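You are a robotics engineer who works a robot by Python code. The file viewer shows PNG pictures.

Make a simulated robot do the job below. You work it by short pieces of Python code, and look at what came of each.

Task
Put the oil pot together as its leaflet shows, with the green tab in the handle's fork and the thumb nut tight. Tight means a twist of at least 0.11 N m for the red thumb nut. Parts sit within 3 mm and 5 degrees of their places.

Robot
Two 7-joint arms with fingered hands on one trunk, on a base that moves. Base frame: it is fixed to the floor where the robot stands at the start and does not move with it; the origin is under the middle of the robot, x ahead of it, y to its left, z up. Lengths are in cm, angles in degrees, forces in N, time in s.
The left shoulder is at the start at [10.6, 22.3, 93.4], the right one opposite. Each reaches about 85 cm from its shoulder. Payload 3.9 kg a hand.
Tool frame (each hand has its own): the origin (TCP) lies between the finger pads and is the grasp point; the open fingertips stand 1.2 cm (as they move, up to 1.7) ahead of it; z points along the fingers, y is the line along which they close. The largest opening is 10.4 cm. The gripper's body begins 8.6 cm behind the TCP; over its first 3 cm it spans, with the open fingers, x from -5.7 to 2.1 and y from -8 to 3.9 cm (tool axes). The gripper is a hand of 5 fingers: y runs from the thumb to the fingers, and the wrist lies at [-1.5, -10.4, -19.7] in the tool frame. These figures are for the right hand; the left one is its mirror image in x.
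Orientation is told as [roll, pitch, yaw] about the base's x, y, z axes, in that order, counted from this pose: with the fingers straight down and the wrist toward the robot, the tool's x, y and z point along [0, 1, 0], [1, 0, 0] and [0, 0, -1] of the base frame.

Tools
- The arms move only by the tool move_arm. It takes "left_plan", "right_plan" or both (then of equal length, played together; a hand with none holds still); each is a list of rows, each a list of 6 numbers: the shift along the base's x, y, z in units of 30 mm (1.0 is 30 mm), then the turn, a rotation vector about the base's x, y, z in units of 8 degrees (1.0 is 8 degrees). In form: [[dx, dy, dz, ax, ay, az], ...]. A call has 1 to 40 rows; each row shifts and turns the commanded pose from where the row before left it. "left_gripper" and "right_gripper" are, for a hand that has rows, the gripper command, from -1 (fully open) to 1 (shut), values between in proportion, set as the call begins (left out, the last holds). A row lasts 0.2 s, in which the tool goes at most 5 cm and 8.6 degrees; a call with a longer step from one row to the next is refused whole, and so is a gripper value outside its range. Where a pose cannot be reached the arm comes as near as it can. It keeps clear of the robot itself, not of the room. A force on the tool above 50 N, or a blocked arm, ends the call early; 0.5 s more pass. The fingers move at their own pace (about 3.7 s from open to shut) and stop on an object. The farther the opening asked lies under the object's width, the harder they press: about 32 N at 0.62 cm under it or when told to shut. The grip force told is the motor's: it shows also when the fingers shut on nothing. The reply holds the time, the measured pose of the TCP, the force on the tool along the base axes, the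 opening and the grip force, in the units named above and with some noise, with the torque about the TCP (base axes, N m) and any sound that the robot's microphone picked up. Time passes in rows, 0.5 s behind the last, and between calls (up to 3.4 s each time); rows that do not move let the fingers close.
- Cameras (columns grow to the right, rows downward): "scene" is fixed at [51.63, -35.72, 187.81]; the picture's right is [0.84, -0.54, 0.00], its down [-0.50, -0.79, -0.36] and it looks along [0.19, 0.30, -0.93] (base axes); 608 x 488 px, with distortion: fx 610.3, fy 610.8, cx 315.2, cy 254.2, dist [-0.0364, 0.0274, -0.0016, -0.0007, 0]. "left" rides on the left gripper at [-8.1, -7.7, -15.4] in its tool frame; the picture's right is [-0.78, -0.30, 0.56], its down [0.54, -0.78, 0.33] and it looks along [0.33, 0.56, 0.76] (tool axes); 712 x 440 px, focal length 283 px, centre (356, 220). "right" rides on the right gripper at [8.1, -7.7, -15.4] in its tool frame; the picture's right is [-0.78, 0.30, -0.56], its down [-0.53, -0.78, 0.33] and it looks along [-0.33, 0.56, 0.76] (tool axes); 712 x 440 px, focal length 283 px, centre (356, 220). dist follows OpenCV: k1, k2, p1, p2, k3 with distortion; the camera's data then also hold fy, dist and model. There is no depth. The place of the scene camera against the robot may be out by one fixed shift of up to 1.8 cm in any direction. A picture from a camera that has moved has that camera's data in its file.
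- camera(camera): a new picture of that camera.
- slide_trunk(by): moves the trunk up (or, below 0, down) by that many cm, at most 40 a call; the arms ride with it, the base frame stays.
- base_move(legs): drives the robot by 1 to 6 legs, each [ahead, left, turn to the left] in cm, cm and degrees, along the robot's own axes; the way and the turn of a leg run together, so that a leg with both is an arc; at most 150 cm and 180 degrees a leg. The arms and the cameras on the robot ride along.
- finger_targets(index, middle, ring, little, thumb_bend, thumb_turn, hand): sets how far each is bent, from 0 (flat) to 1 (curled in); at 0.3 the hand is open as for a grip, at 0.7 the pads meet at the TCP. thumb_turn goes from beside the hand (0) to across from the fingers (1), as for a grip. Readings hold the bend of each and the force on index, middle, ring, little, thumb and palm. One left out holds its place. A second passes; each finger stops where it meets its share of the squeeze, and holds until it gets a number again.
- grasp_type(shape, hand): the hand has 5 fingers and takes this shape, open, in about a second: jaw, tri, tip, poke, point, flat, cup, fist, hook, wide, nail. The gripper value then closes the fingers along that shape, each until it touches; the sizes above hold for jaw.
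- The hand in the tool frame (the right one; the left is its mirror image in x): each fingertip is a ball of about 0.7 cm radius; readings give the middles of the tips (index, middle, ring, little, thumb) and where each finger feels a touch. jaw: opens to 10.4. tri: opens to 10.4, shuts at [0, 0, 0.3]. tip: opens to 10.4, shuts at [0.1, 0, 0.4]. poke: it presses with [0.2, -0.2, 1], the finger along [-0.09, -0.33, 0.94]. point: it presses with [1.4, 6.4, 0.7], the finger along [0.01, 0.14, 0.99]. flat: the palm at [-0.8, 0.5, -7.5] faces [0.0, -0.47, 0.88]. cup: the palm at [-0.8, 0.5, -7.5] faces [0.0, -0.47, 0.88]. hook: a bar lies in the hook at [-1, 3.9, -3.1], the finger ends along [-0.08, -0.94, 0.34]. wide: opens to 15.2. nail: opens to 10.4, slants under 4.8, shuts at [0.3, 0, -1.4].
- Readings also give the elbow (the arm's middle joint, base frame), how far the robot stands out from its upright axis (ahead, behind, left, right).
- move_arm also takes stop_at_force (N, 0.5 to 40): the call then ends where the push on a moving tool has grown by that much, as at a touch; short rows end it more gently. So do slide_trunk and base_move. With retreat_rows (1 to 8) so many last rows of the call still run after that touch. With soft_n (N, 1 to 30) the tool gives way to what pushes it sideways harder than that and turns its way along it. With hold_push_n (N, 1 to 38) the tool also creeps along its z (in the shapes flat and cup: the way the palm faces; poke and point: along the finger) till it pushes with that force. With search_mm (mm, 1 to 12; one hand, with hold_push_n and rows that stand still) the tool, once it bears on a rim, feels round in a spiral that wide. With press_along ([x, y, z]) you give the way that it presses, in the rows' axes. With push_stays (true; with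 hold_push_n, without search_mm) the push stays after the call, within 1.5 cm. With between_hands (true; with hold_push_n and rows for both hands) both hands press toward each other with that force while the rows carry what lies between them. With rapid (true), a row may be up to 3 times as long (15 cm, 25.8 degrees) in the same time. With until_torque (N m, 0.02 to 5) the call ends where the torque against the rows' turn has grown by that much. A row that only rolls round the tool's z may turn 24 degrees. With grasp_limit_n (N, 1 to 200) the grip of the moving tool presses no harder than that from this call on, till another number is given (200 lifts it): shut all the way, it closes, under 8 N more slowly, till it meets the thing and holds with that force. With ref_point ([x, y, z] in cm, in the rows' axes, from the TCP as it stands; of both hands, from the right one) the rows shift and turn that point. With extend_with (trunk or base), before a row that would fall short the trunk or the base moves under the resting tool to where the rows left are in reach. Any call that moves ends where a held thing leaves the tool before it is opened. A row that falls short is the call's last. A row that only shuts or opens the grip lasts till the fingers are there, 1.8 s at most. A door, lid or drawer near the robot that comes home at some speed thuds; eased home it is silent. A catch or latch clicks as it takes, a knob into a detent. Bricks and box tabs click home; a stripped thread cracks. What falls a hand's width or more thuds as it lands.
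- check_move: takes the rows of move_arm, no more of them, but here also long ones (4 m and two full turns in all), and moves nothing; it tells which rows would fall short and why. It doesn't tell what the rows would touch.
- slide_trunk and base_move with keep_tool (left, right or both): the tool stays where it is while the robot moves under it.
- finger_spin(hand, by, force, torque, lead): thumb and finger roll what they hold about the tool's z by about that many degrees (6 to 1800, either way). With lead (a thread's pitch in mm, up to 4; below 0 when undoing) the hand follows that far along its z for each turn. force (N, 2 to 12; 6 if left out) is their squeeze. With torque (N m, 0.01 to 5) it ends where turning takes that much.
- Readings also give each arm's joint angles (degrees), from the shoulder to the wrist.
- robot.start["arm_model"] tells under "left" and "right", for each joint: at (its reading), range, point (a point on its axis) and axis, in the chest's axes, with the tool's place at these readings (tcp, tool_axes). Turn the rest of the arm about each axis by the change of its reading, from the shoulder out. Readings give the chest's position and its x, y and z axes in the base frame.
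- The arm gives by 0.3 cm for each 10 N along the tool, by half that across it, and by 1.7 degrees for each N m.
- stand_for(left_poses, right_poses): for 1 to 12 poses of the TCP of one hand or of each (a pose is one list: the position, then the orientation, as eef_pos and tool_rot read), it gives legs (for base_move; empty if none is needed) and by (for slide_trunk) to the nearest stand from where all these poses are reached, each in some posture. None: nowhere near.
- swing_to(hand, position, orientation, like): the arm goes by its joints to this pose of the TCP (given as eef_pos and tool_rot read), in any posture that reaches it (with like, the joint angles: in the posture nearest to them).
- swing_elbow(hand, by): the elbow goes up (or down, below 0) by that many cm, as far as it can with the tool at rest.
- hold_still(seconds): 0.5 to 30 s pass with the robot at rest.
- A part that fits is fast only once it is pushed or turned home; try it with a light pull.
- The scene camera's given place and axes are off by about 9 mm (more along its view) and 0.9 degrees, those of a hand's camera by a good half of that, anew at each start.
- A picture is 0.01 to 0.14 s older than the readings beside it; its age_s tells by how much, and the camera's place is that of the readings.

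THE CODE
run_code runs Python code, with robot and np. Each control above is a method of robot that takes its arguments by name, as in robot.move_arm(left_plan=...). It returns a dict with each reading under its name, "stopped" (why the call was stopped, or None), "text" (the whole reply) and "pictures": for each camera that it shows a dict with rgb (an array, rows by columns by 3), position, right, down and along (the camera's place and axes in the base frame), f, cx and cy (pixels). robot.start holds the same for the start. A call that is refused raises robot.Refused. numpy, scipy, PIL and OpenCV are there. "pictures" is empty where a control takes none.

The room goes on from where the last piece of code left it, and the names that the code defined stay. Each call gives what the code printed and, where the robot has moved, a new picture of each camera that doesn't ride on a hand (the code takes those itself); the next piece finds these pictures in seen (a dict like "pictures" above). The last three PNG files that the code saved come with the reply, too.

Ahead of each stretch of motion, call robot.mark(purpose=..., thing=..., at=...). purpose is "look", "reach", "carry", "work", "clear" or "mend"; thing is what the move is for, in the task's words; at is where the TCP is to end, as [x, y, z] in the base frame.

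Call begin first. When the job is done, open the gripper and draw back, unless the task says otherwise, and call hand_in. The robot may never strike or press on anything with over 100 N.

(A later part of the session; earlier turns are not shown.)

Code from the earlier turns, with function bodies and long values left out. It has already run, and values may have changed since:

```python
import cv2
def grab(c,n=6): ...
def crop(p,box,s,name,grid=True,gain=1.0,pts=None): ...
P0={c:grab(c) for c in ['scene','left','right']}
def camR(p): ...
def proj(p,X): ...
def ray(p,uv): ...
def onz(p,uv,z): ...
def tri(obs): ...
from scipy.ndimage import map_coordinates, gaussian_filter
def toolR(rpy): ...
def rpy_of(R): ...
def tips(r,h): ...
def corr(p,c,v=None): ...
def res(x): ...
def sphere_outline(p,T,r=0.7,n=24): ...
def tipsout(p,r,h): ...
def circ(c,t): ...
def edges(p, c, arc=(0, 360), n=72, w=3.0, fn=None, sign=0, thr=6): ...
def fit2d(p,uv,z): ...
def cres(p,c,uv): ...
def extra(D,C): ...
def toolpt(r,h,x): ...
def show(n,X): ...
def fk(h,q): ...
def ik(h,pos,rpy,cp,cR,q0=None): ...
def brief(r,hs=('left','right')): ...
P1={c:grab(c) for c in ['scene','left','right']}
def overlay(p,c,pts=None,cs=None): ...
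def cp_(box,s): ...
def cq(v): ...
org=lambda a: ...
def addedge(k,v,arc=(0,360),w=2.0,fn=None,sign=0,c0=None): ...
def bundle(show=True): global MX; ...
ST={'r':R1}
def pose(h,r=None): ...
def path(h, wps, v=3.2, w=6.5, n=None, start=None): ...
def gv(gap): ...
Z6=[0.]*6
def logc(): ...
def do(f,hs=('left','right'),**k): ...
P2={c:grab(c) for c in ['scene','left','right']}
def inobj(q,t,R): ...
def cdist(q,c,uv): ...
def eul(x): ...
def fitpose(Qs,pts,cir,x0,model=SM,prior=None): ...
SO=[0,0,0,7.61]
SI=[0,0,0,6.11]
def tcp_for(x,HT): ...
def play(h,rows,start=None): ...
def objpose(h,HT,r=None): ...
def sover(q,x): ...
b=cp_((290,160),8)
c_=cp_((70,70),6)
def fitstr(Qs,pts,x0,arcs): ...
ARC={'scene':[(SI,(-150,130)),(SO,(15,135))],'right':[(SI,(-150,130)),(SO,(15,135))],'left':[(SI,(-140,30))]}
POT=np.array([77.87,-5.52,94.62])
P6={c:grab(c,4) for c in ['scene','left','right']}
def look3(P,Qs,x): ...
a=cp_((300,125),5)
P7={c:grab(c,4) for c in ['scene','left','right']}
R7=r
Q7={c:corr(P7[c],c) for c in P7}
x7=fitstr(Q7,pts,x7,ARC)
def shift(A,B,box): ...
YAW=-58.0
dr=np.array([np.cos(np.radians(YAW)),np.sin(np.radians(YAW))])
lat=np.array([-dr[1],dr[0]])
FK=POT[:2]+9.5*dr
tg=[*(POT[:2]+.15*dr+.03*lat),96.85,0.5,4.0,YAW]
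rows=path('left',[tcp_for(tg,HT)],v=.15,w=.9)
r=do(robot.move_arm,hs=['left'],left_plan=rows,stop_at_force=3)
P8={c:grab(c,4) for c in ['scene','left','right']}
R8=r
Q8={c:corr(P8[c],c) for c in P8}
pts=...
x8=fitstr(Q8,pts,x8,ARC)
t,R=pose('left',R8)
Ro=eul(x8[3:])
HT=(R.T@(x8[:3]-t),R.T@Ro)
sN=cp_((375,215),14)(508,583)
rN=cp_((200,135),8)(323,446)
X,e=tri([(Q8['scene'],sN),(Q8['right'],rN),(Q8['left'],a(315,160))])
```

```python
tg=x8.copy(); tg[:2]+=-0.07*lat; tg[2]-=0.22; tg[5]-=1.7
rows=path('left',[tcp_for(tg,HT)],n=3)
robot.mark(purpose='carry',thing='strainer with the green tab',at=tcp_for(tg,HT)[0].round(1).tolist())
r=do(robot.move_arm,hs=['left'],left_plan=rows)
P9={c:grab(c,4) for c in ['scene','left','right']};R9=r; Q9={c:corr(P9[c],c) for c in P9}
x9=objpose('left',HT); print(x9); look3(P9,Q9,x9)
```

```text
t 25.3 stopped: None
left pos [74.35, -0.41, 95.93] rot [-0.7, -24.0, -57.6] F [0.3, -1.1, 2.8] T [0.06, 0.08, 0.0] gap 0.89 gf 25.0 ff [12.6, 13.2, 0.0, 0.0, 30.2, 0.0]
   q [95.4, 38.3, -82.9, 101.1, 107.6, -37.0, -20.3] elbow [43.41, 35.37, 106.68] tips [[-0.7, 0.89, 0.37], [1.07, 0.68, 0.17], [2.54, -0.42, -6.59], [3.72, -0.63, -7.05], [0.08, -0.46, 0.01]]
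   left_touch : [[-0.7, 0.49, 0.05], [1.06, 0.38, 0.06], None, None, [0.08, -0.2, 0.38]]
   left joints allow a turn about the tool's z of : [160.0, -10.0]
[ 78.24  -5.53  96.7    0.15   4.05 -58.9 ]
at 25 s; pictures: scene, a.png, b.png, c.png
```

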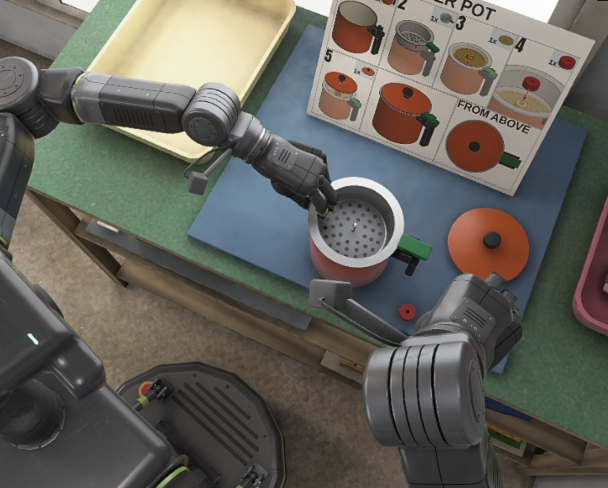

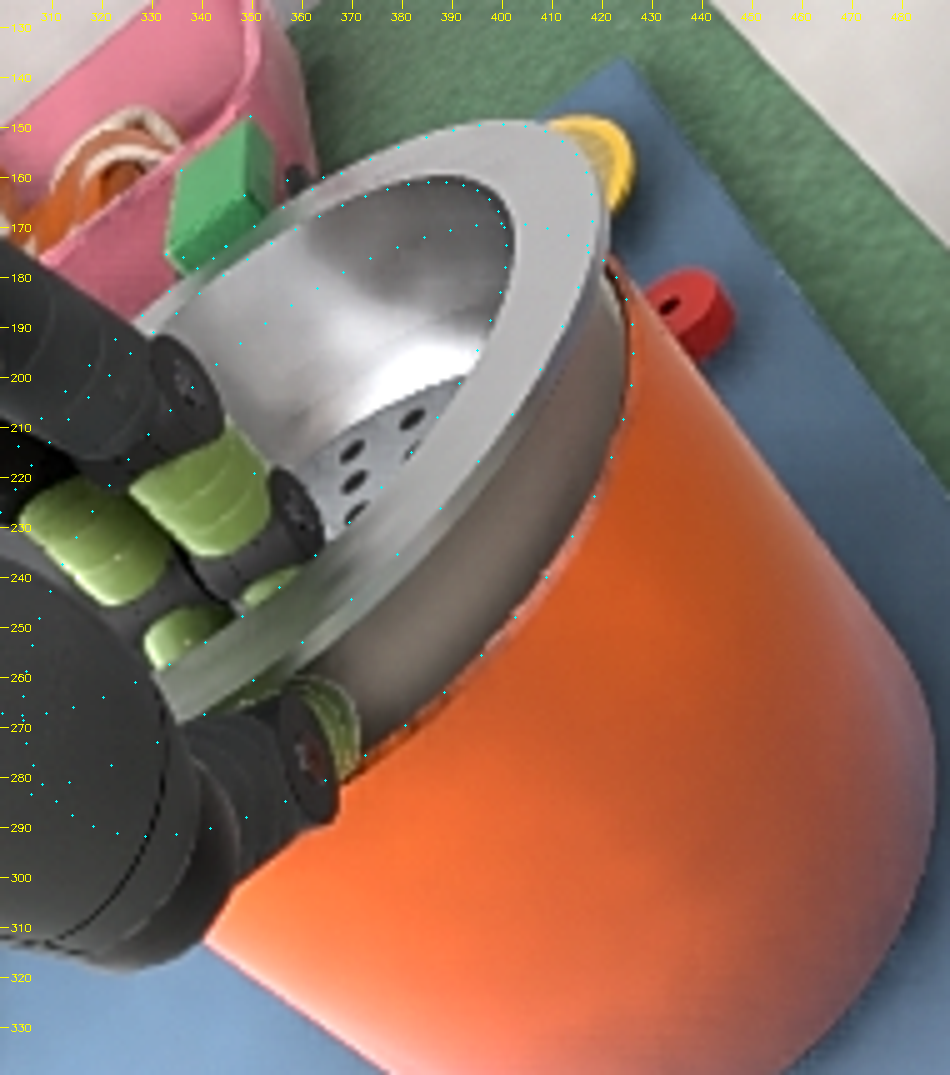

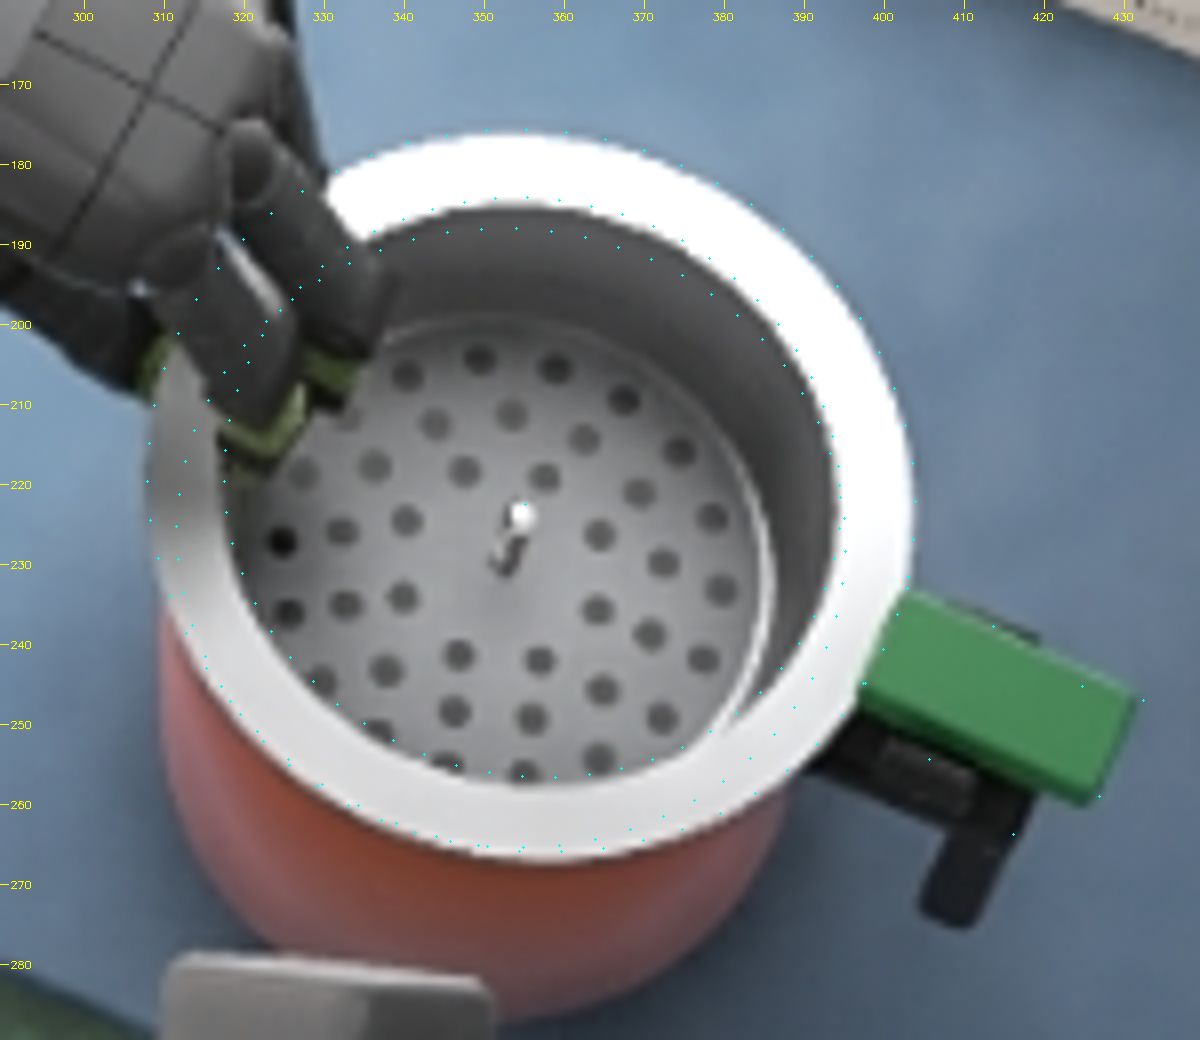

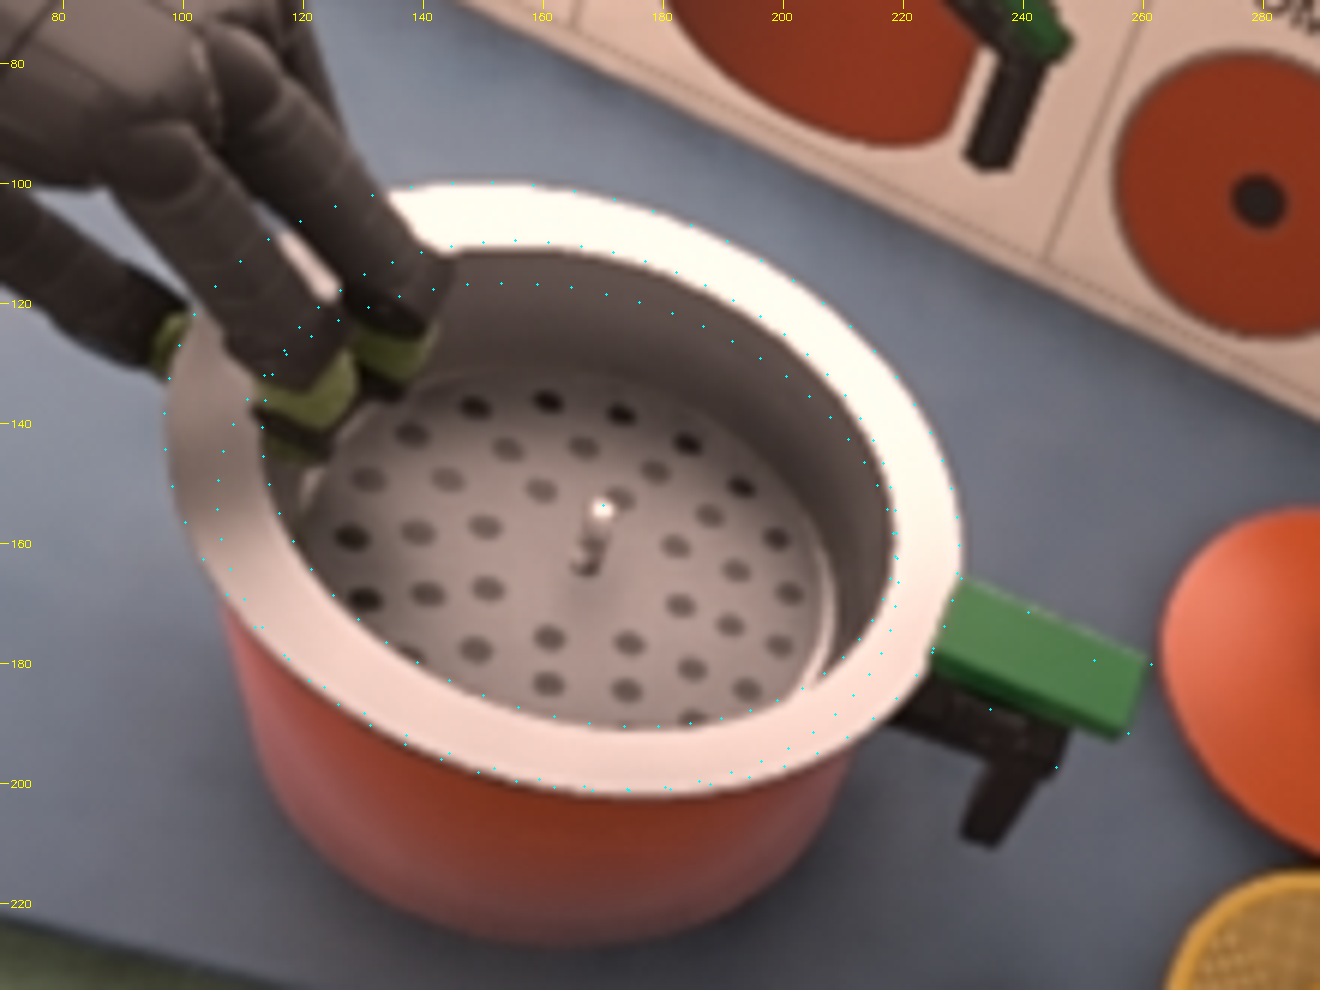

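```python
pts={'left':dict(tabB=a(248,117),tabC=a(165,254),tabD=a(247,195)),'scene':dict(tabA=b(1137,695),tabB=b(1090,799),tabC=b(905,586),tabD=b(858,688),studtop=b(522,514)),'right':dict(tabA=c_(1147,662),tabB=c_(1124,734),tabC=c_(961,575),tabD=c_(931,650),studtop=c_(602,509))}
x9=fitstr(Q9,pts,x9,ARC); print(x9); Ro=eul(x9[3:])
X=x9[:3]+Ro@[9.5,0,0]; print('tab at prongs',X,'lateral',(X[:2]-FK)@lat,'centre along/lat',(x9[:2]-POT[:2])@dr,(x9[:2]-POT[:2])@lat)
print(shift(P1['scene'],P9['scene'],(400,266,420,280)),shift(P1['scene'],P9['scene'],(356,272,385,290)))
```

```text
rms 0.3768941657519687 max 0.9107824169342962
rms 0.186801743585248 max 1.3375007528618426
rms 0.16970852706094525 max 1.385204306144999
[ 78.11  -5.62  96.73   0.49   4.12 -58.08]
tab at prongs [ 83.12 -13.66  96.05] lateral 0.1389890913460171 centre along/lat 0.21072425840595158 0.15151968071572358
(array([-0.06, -0.03]), 0.999) (array([-0.01,  0.05]), 0.998)
at 25 s; pictures: none, as the robot has not moved
```

```python
robot.mark(purpose='clear',thing='strainer with the green tab',at=[74.3,-0.4,96.4])
r=do(robot.move_arm,hs=['left'],left_plan=[[0,0,.38/3,0,0,0],[0,0,.1/3,0,0,0]]+[Z6]*5,left_gripper=gv(4.4))
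P10={c:grab(c,4) for c in ['scene','left','right']};R10=r; Q10={c:corr(P10[c],c) for c in P10}
x10=np.array([*POT[:2],94.88,0,0,-57.2]); look3(P10,Q10,x10)
```

```text
t 27.3 stopped: None
left pos [74.22, -0.54, 96.22] rot [-0.8, -23.9, -57.6] F [0.4, -0.5, 0.4] T [0.0, 0.0, 0.0] gap 4.48 gf 0.1 ff [0.0, 0.1, 0.1, 0.0, 0.1, 0.0]
   q [95.7, 38.1, -82.7, 100.9, 107.7, -37.4, -20.0] elbow [43.67, 35.15, 106.82] tips [[-0.88, 2.92, 0.31], [0.84, 2.98, 0.45], [2.48, -0.71, -5.42], [3.65, -0.75, -6.31], [-0.03, -3.01, 0.34]]
   left_mean force : [-0.02, -0.06, -0.19]
   right_mean force : [0.0, -0.14, 0.05]
   left joints allow a turn about the tool's z of : [160.0, -10.0]
at 27 s; pictures: scene, a.png, b.png, c.png
```

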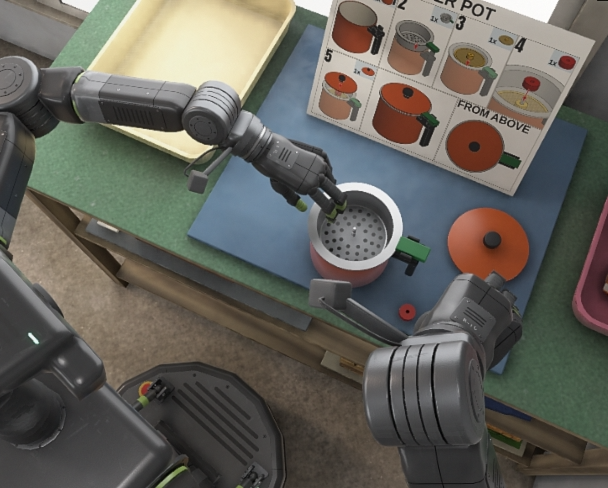

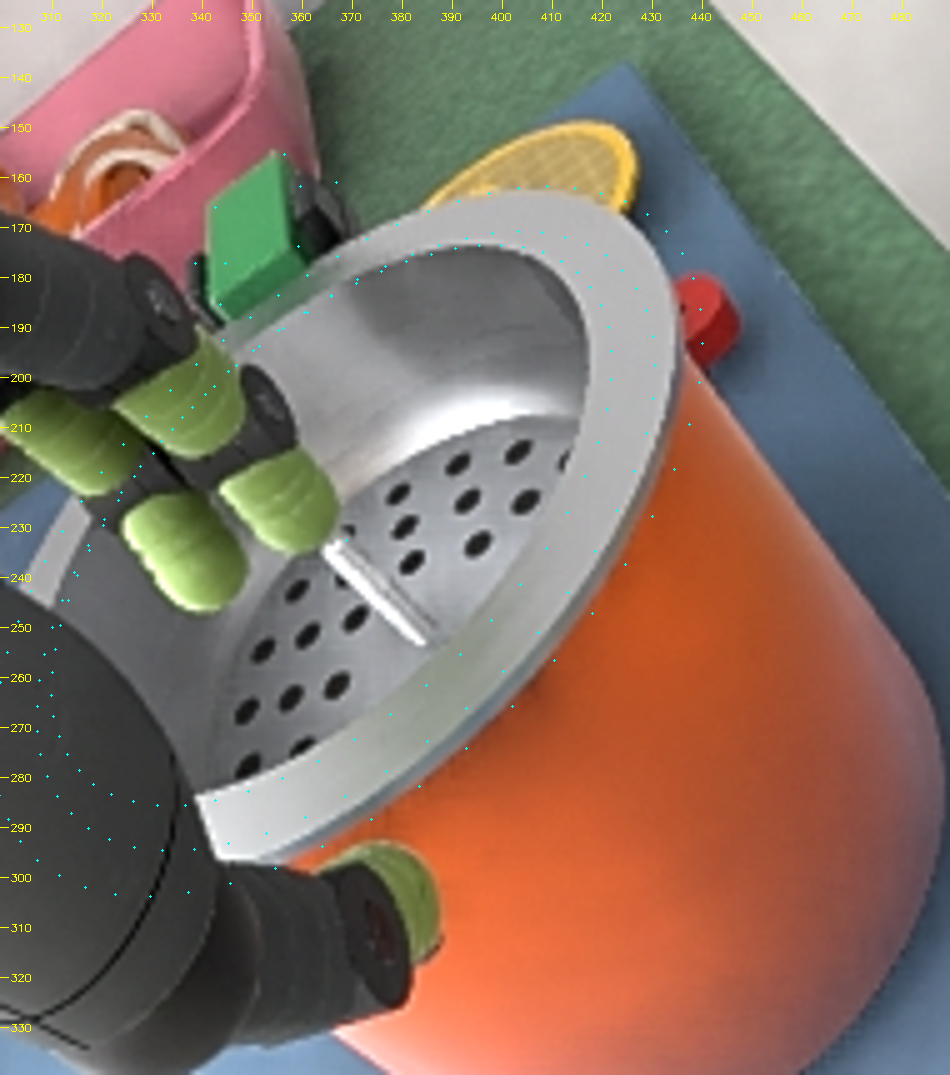

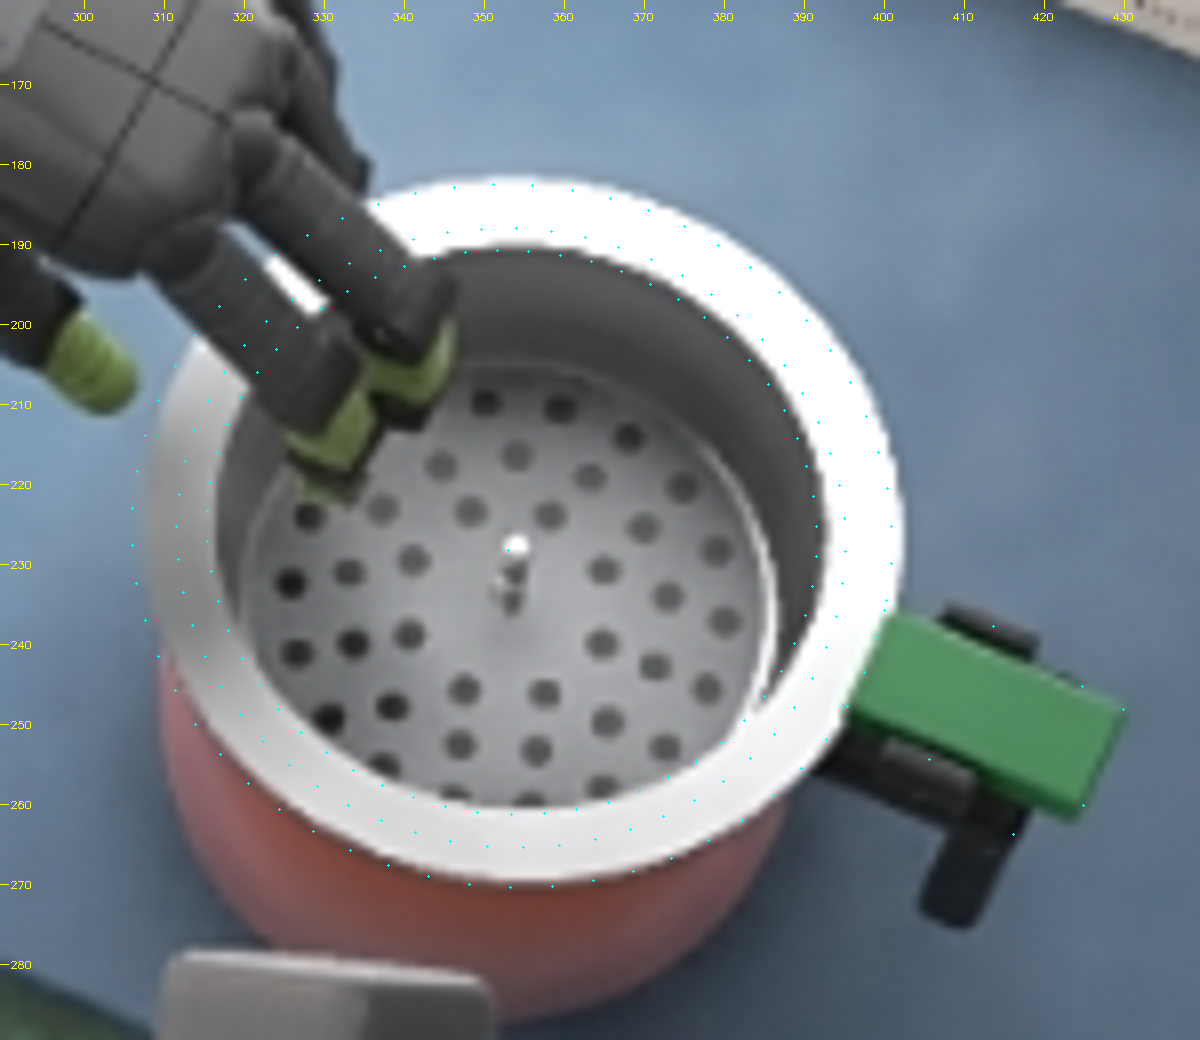

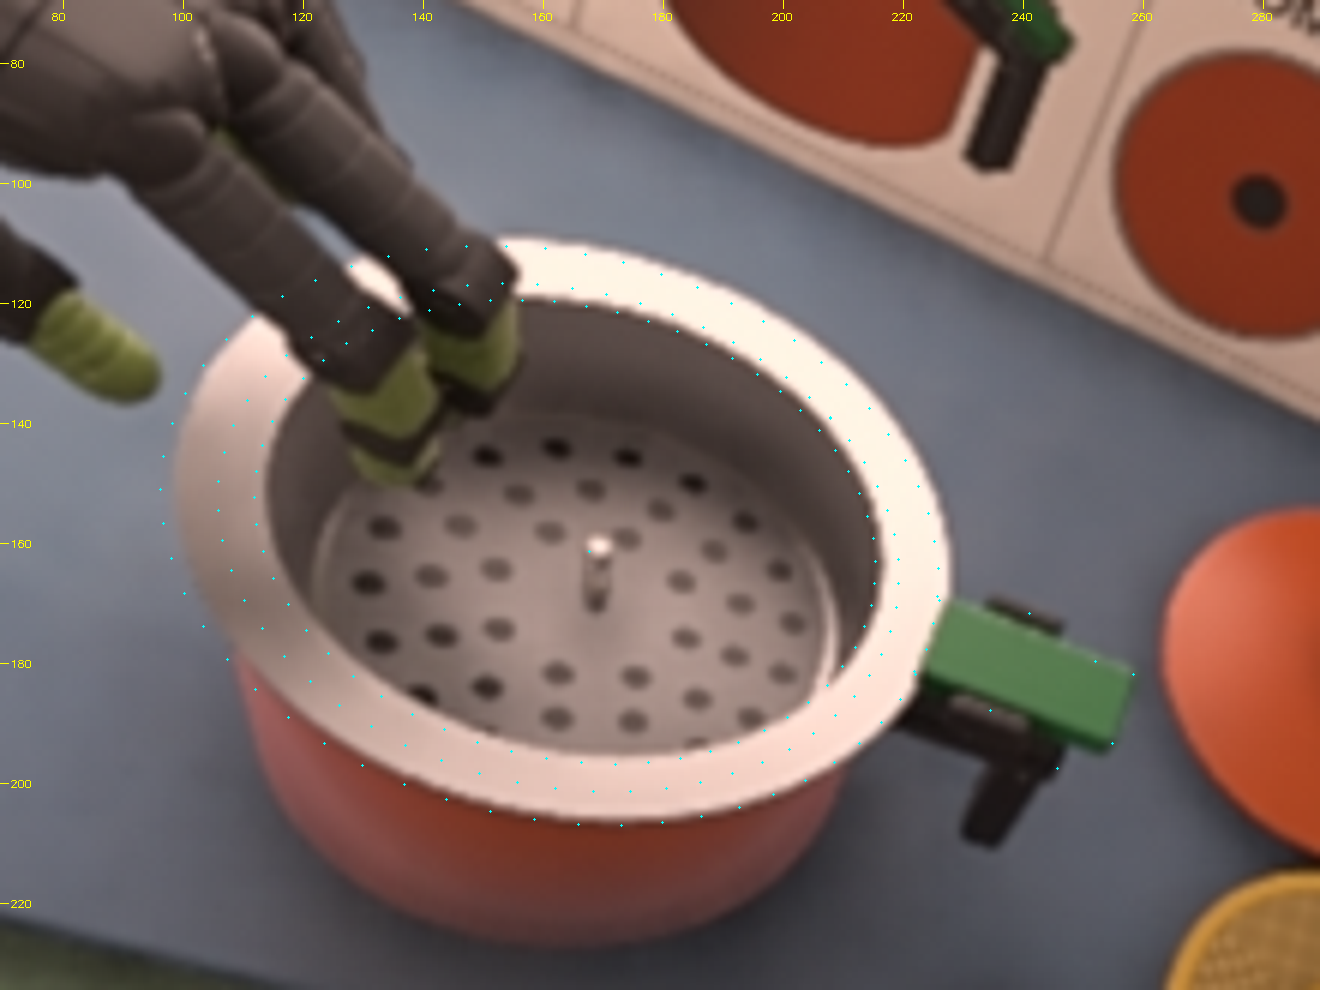

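```python
pts={'left':dict(tabB=a(276,149),tabC=a(207,302),tabD=a(284,243),studtop=a(331,543)),'scene':dict(tabA=b(1128,712),tabB=b(1081,812),tabC=b(894,606),tabD=b(848,707),studtop=b(516,545)),'right':dict(tabA=c_(1136,672),tabB=c_(1113,744),tabC=c_(950,597),tabD=c_(921,668),studtop=c_(598,545))}
x10=fitstr(Q10,pts,x10,{'scene':[(SI,(-150,115)),(SO,(15,120))],'right':[(SI,(-150,115)),(SO,(15,115))],'left':[(SI,(-140,15))]}); print(x10); Ro=eul(x10[3:])
print('centre along/lat',(x10[:2]-POT[:2])@dr,(x10[:2]-POT[:2])@lat)
print(shift(P1['scene'],P10['scene'],(400,266,420,280)),shift(P1['scene'],P10['scene'],(356,275,385,290)),shift(P1['right'],P10['right'],(260,150,330,270)))
for c in('scene','right'):
    for cc,ar in[(SI,(-150-58,115-58)),(SO,(15-58,120-58))]:
        e=edges(Q10[c],[*x10[:3],cc[3]],arc=ar); print(c,fit2d(Q10[c],e,94.87))
    print(c,'stud',onz(Q10[c],pts[c]['studtop'],94.87-1.26))
print(tri([(Q10[c],pts[c]['studtop']) for c in Q10]))
```

```text
rms 0.5529497023938549 max 1.2123574296747393
rms 0.23395717465738813 max 1.3907355440683773
rms 0.21874151353473958 max 1.3804765946478028
[ 78.14  -5.49  94.96  -0.54  -0.22 -58.32]
centre along/lat 0.12358097677230465 0.2468146450176565
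(array([-0.02, -0.02]), 0.999) (array([0.02, 0.04]), 0.998) (array([-0.1 , -0.07]), 0.996)
scene [78.09 -5.52 94.87  6.13]
scene [78.08 -5.56 94.87  7.64]
scene stud [78.07 -5.52 93.61]
right [78.13 -5.52 94.87  6.09]
right [78.22 -5.51 94.87  7.62]
right stud [78.13 -5.48 93.61]
(array([78.12, -5.49, 93.65]), [array([ 0.1, -0.4]), array([ 0.7, -0.2]), array([-0., -0.])])
at 27 s; pictures: none, as the robot has not moved
```

```python
def sil(q,c,R,zs,side,w=2.5):
    d=np.array(c[:2])-q['position'][:2]; L=np.linalg.norm(d); az=np.arctan2(d[1],d[0]); al=np.arcsin(R/L); t=az+side*(np.pi/2+al); out=[]
    img=q['rgb'].astype(float); ch=img[...,0]-img[...,2]
    for z in zs:
        X=np.array([c[0]+R*np.cos(t),c[1]+R*np.sin(t),z]); u=proj(q,X)[0]; tg=proj(q,X+[0,0,.1])[0]-u; m=np.array([tg[1],-tg[0]]); m/=np.linalg.norm(m)
        if m@(u-proj(q,np.array([c[0],c[1],z]))[0])<0: m=-m
        s=np.arange(-w,w,.1); f=lambda o:map_coordinates(ch,[(u[1]+(s+o)*m[1]),(u[0]+(s+o)*m[0])],order=1)
        g=gaussian_filter(f(-.6)-f(.6),3); i=g.argmax(); dd=ray(q,u+s[i]*m)[0][:2]; dd/=np.linalg.norm(dd)
        out.append(abs(dd[0]*d[1]-dd[1]*d[0]))
    return np.median(out),np.std(out),np.degrees(az)
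for v in('scene0','left0','right0','right1'):
    q=cq(v); zs=np.linspace(88,93.5,8) if v!='right0' else np.linspace(85.5,89,8)
    A=sil(q,POT,7.05,zs,1);B=sil(q,POT,7.05,zs,-1); print(v,np.array(A),np.array(B),'offset to left',round((A[0]-B[0])/2,3),'R',round((A[0]+B[0])/2,3))
for v,arc in(('scene0',(-30,125)),('right1',(-30,125)),('left0',(10,60))):
    q=cq(v); e=edges(q,[*POT,7.05],arc=arc,fn=lambda a:a[...,0]-a[...,2],sign=-1); X=onz(q,e,94.55); print(v,np.hypot(*(X[:,:2]-POT[:2]).T)[::8])
```

```text
scene0 [ 7.08  0.02 47.57] [ 6.8   0.13 47.57] offset to left 0.136 R 6.939
left0 [  7.11   0.01 -23.52] [  6.88   0.01 -23.52] offset to left 0.116 R 6.998
right0 [ 7.    0.01 17.88] [ 6.98  0.02 17.88] offset to left 0.01 R 6.991
right1 [ 7.04  0.02 47.97] [ 6.88  0.11 47.97] offset to left 0.081 R 6.958
scene0 [7.05 7.07 7.15 7.17 7.23 7.19 7.21 7.2  7.19]
right1 [7.08 7.2  7.2  7.27 7.31 7.31 7.29 7.26 7.19]
left0 [7.22 7.24 7.21 7.2  7.19 7.22 7.19 7.18 7.19]
at 27 s; pictures: none, as the robot has not moved
```

```python
crop(P6['left'],(415,135,495,220),12,'a.png',gain=1.8,pts=overlay(P6['left'],'left',['nut','hub','matFR'],['mesh']))
crop(P10['left'],(375,125,460,210),12,'b.png',gain=1.8,pts=overlay(P10['left'],'left',['nut','hub','matFR'],['mesh']))
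crop(P0['left'],(540,0,640,65),12,'c.png',gain=1.8,pts=overlay(P0['left'],'left',['nut','hub','matFR'],['mesh']))
```

```text
at 27 s; pictures: a.png, b.png, c.png
```

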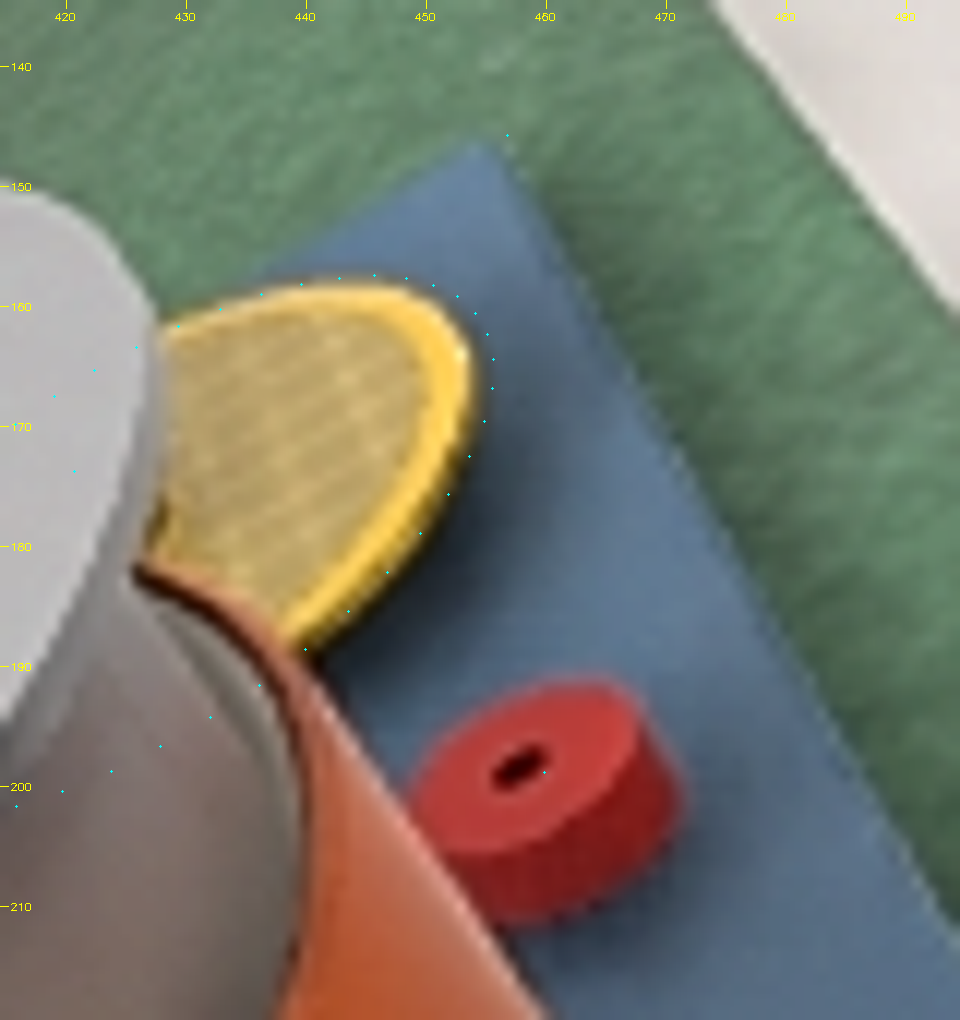

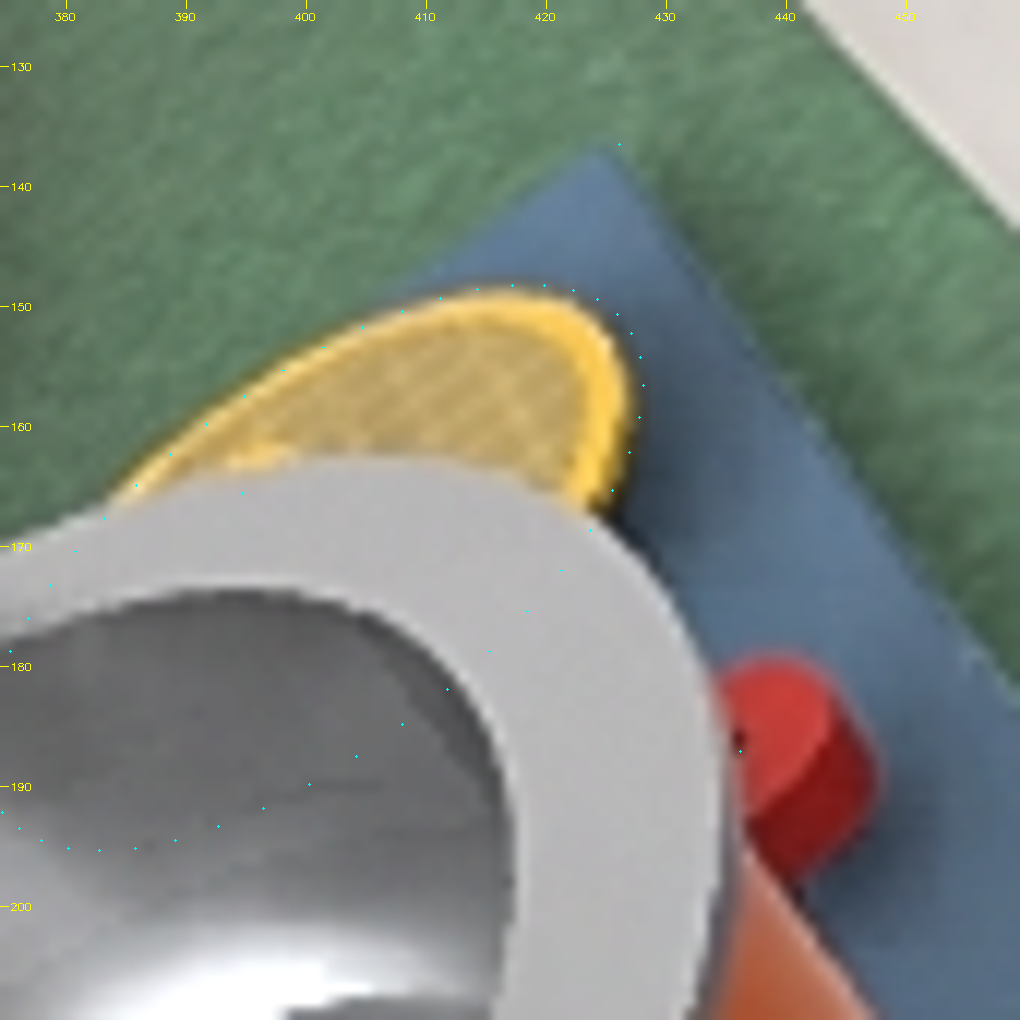

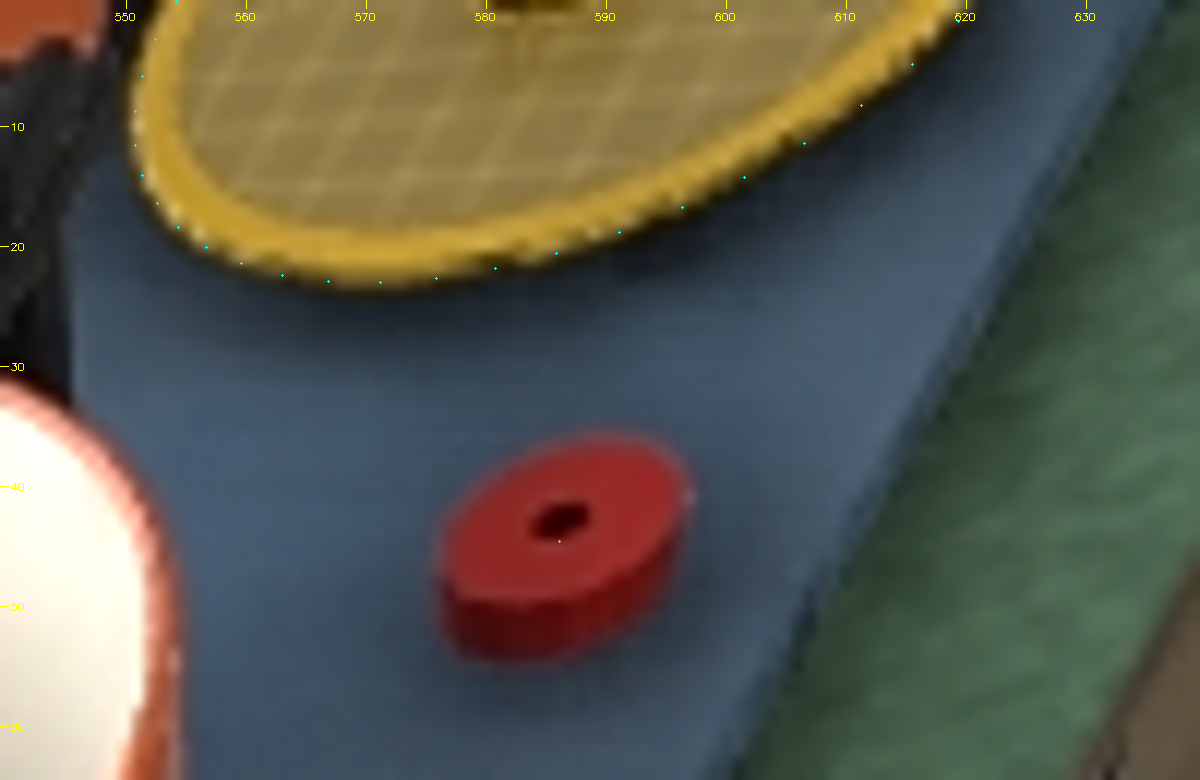

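```python
robot.mark(purpose='reach',thing='yellow mesh disc',at=[88.3,-26.7,85.9])
r=do(robot.grasp_type,hs=['right'],shape='tri',hand='right')
HUB=np.array([88.3,-26.68,85.9])
rr=path('right',[(HUB+[-3,-.5,13],[0,0,27]),(HUB+[0,0,4],[0,0,28])])
LW=np.array([*(POT[:2]-12.5*dr),98.5])
lr=path('left',[(pose('left')[0]+[*(-1.5*dr),1.0],None),(LW,[0,-24,-58])],n=7)
lr+=[Z6]*(len(rr)-len(lr))
print(len(rr),robot.check_move(left_plan=lr,right_plan=rr)['text'])
```

```text
t 28.2 stopped: None
right pos [70.94, -29.08, 122.94] rot [0.1, 0.1, 17.1] F [0.1, -0.7, 0.1] T [0.0, 0.0, -0.01] gap 10.22 gf 0.2 ff [0.0, 0.0, 0.1, 0.0, 0.0, 0.1]
   q [135.1, 56.2, -64.6, 101.5, -84.4, 115.1, -133.4] elbow [58.62, -53.97, 120.13] tips [[0.82, 5.81, 0.29], [-0.9, 5.91, 0.36], [-2.52, -0.72, -5.21], [-3.62, -0.86, -5.56], [-0.01, -5.82, 0.16]]
14 every row is in reach
left fingertips at the last pose, as now bent (base frame): [[72.0, 2.3, 99.3], [73.5, 3.2, 99.3], [71.8, 8.9, 103.2], [72.6, 9.8, 103.8], [69.8, 7.3, 97.0]]
right fingertips at the last pose, as now bent (base frame): [[92.9, -23.3, 89.6], [93.8, -24.7, 89.5], [88.7, -29.2, 95.1], [89.1, -30.3, 95.4], [83.0, -29.5, 89.7]]
at 28 s; pictures: scene
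```

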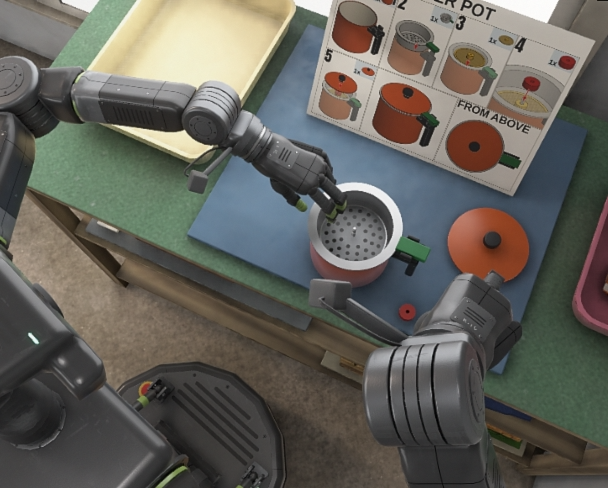

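```python
r=do(robot.move_arm,left_plan=lr,right_plan=rr,right_gripper=gv(4.2))
def snap(n=4):
    P={c:grab(c,n) for c in ['scene','left','right']}; return P,{c:corr(P[c],c) for c in P},ST['r']
P11,Q11,R11=snap()
tt=np.linspace(0,6.283,60)
crop(P11['right'],(0,0,712,440),2,'a.png')
crop(P11['right'],(180,130,480,380),4,'b.png',pts=np.vstack([overlay(P11['right'],'right'),tipsout(Q11['right'],R11,'right')]))
crop(P11['left'],(280,100,520,330),5,'c.png',gain=1.6,pts=np.vstack([sover(Q11['left'],x10),tipsout(Q11['left'],R11,'right')]))
```

```text
t 31.5 stopped: None
left pos [71.17, 5.15, 98.39] rot [-0.1, -23.6, -57.6] F [0.4, -0.1, -0.5] T [0.02, -0.04, -0.02] gap 4.45 gf 0.1 ff [0.0, 0.0, 0.1, 0.0, 0.0, 0.1]
   q [95.1, 47.8, -77.6, 105.2, 113.6, -43.3, -25.5] elbow [39.13, 38.2, 106.76] tips [[-0.88, 2.92, 0.31], [0.84, 2.98, 0.45], [2.48, -0.71, -5.42], [3.61, -0.84, -6.23], [-0.03, -3.01, 0.34]]
right pos [88.28, -26.63, 89.95] rot [0.0, 0.0, 27.5] F [-0.6, -0.1, 0.0] T [0.01, 0.02, -0.02] gap 4.23 gf 0.1 ff [0.0, 0.2, 0.0, 0.1, 0.0, 0.0]
   q [97.8, 64.7, -86.1, 101.1, -106.8, 60.9, -150.1] elbow [59.96, -56.07, 107.7] tips [[0.88, 2.8, 0.38], [-0.87, 2.81, 0.3], [-2.45, -0.74, -5.56], [-3.65, -0.74, -6.17], [-0.02, -2.8, 0.32]]
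   left joints allow a turn about the tool's z of : [160.0, -210.0]
   right joints allow a turn about the tool's z of : [180.0, -10.0]
at 32 s; pictures: scene, a.png, b.png, c.png
```

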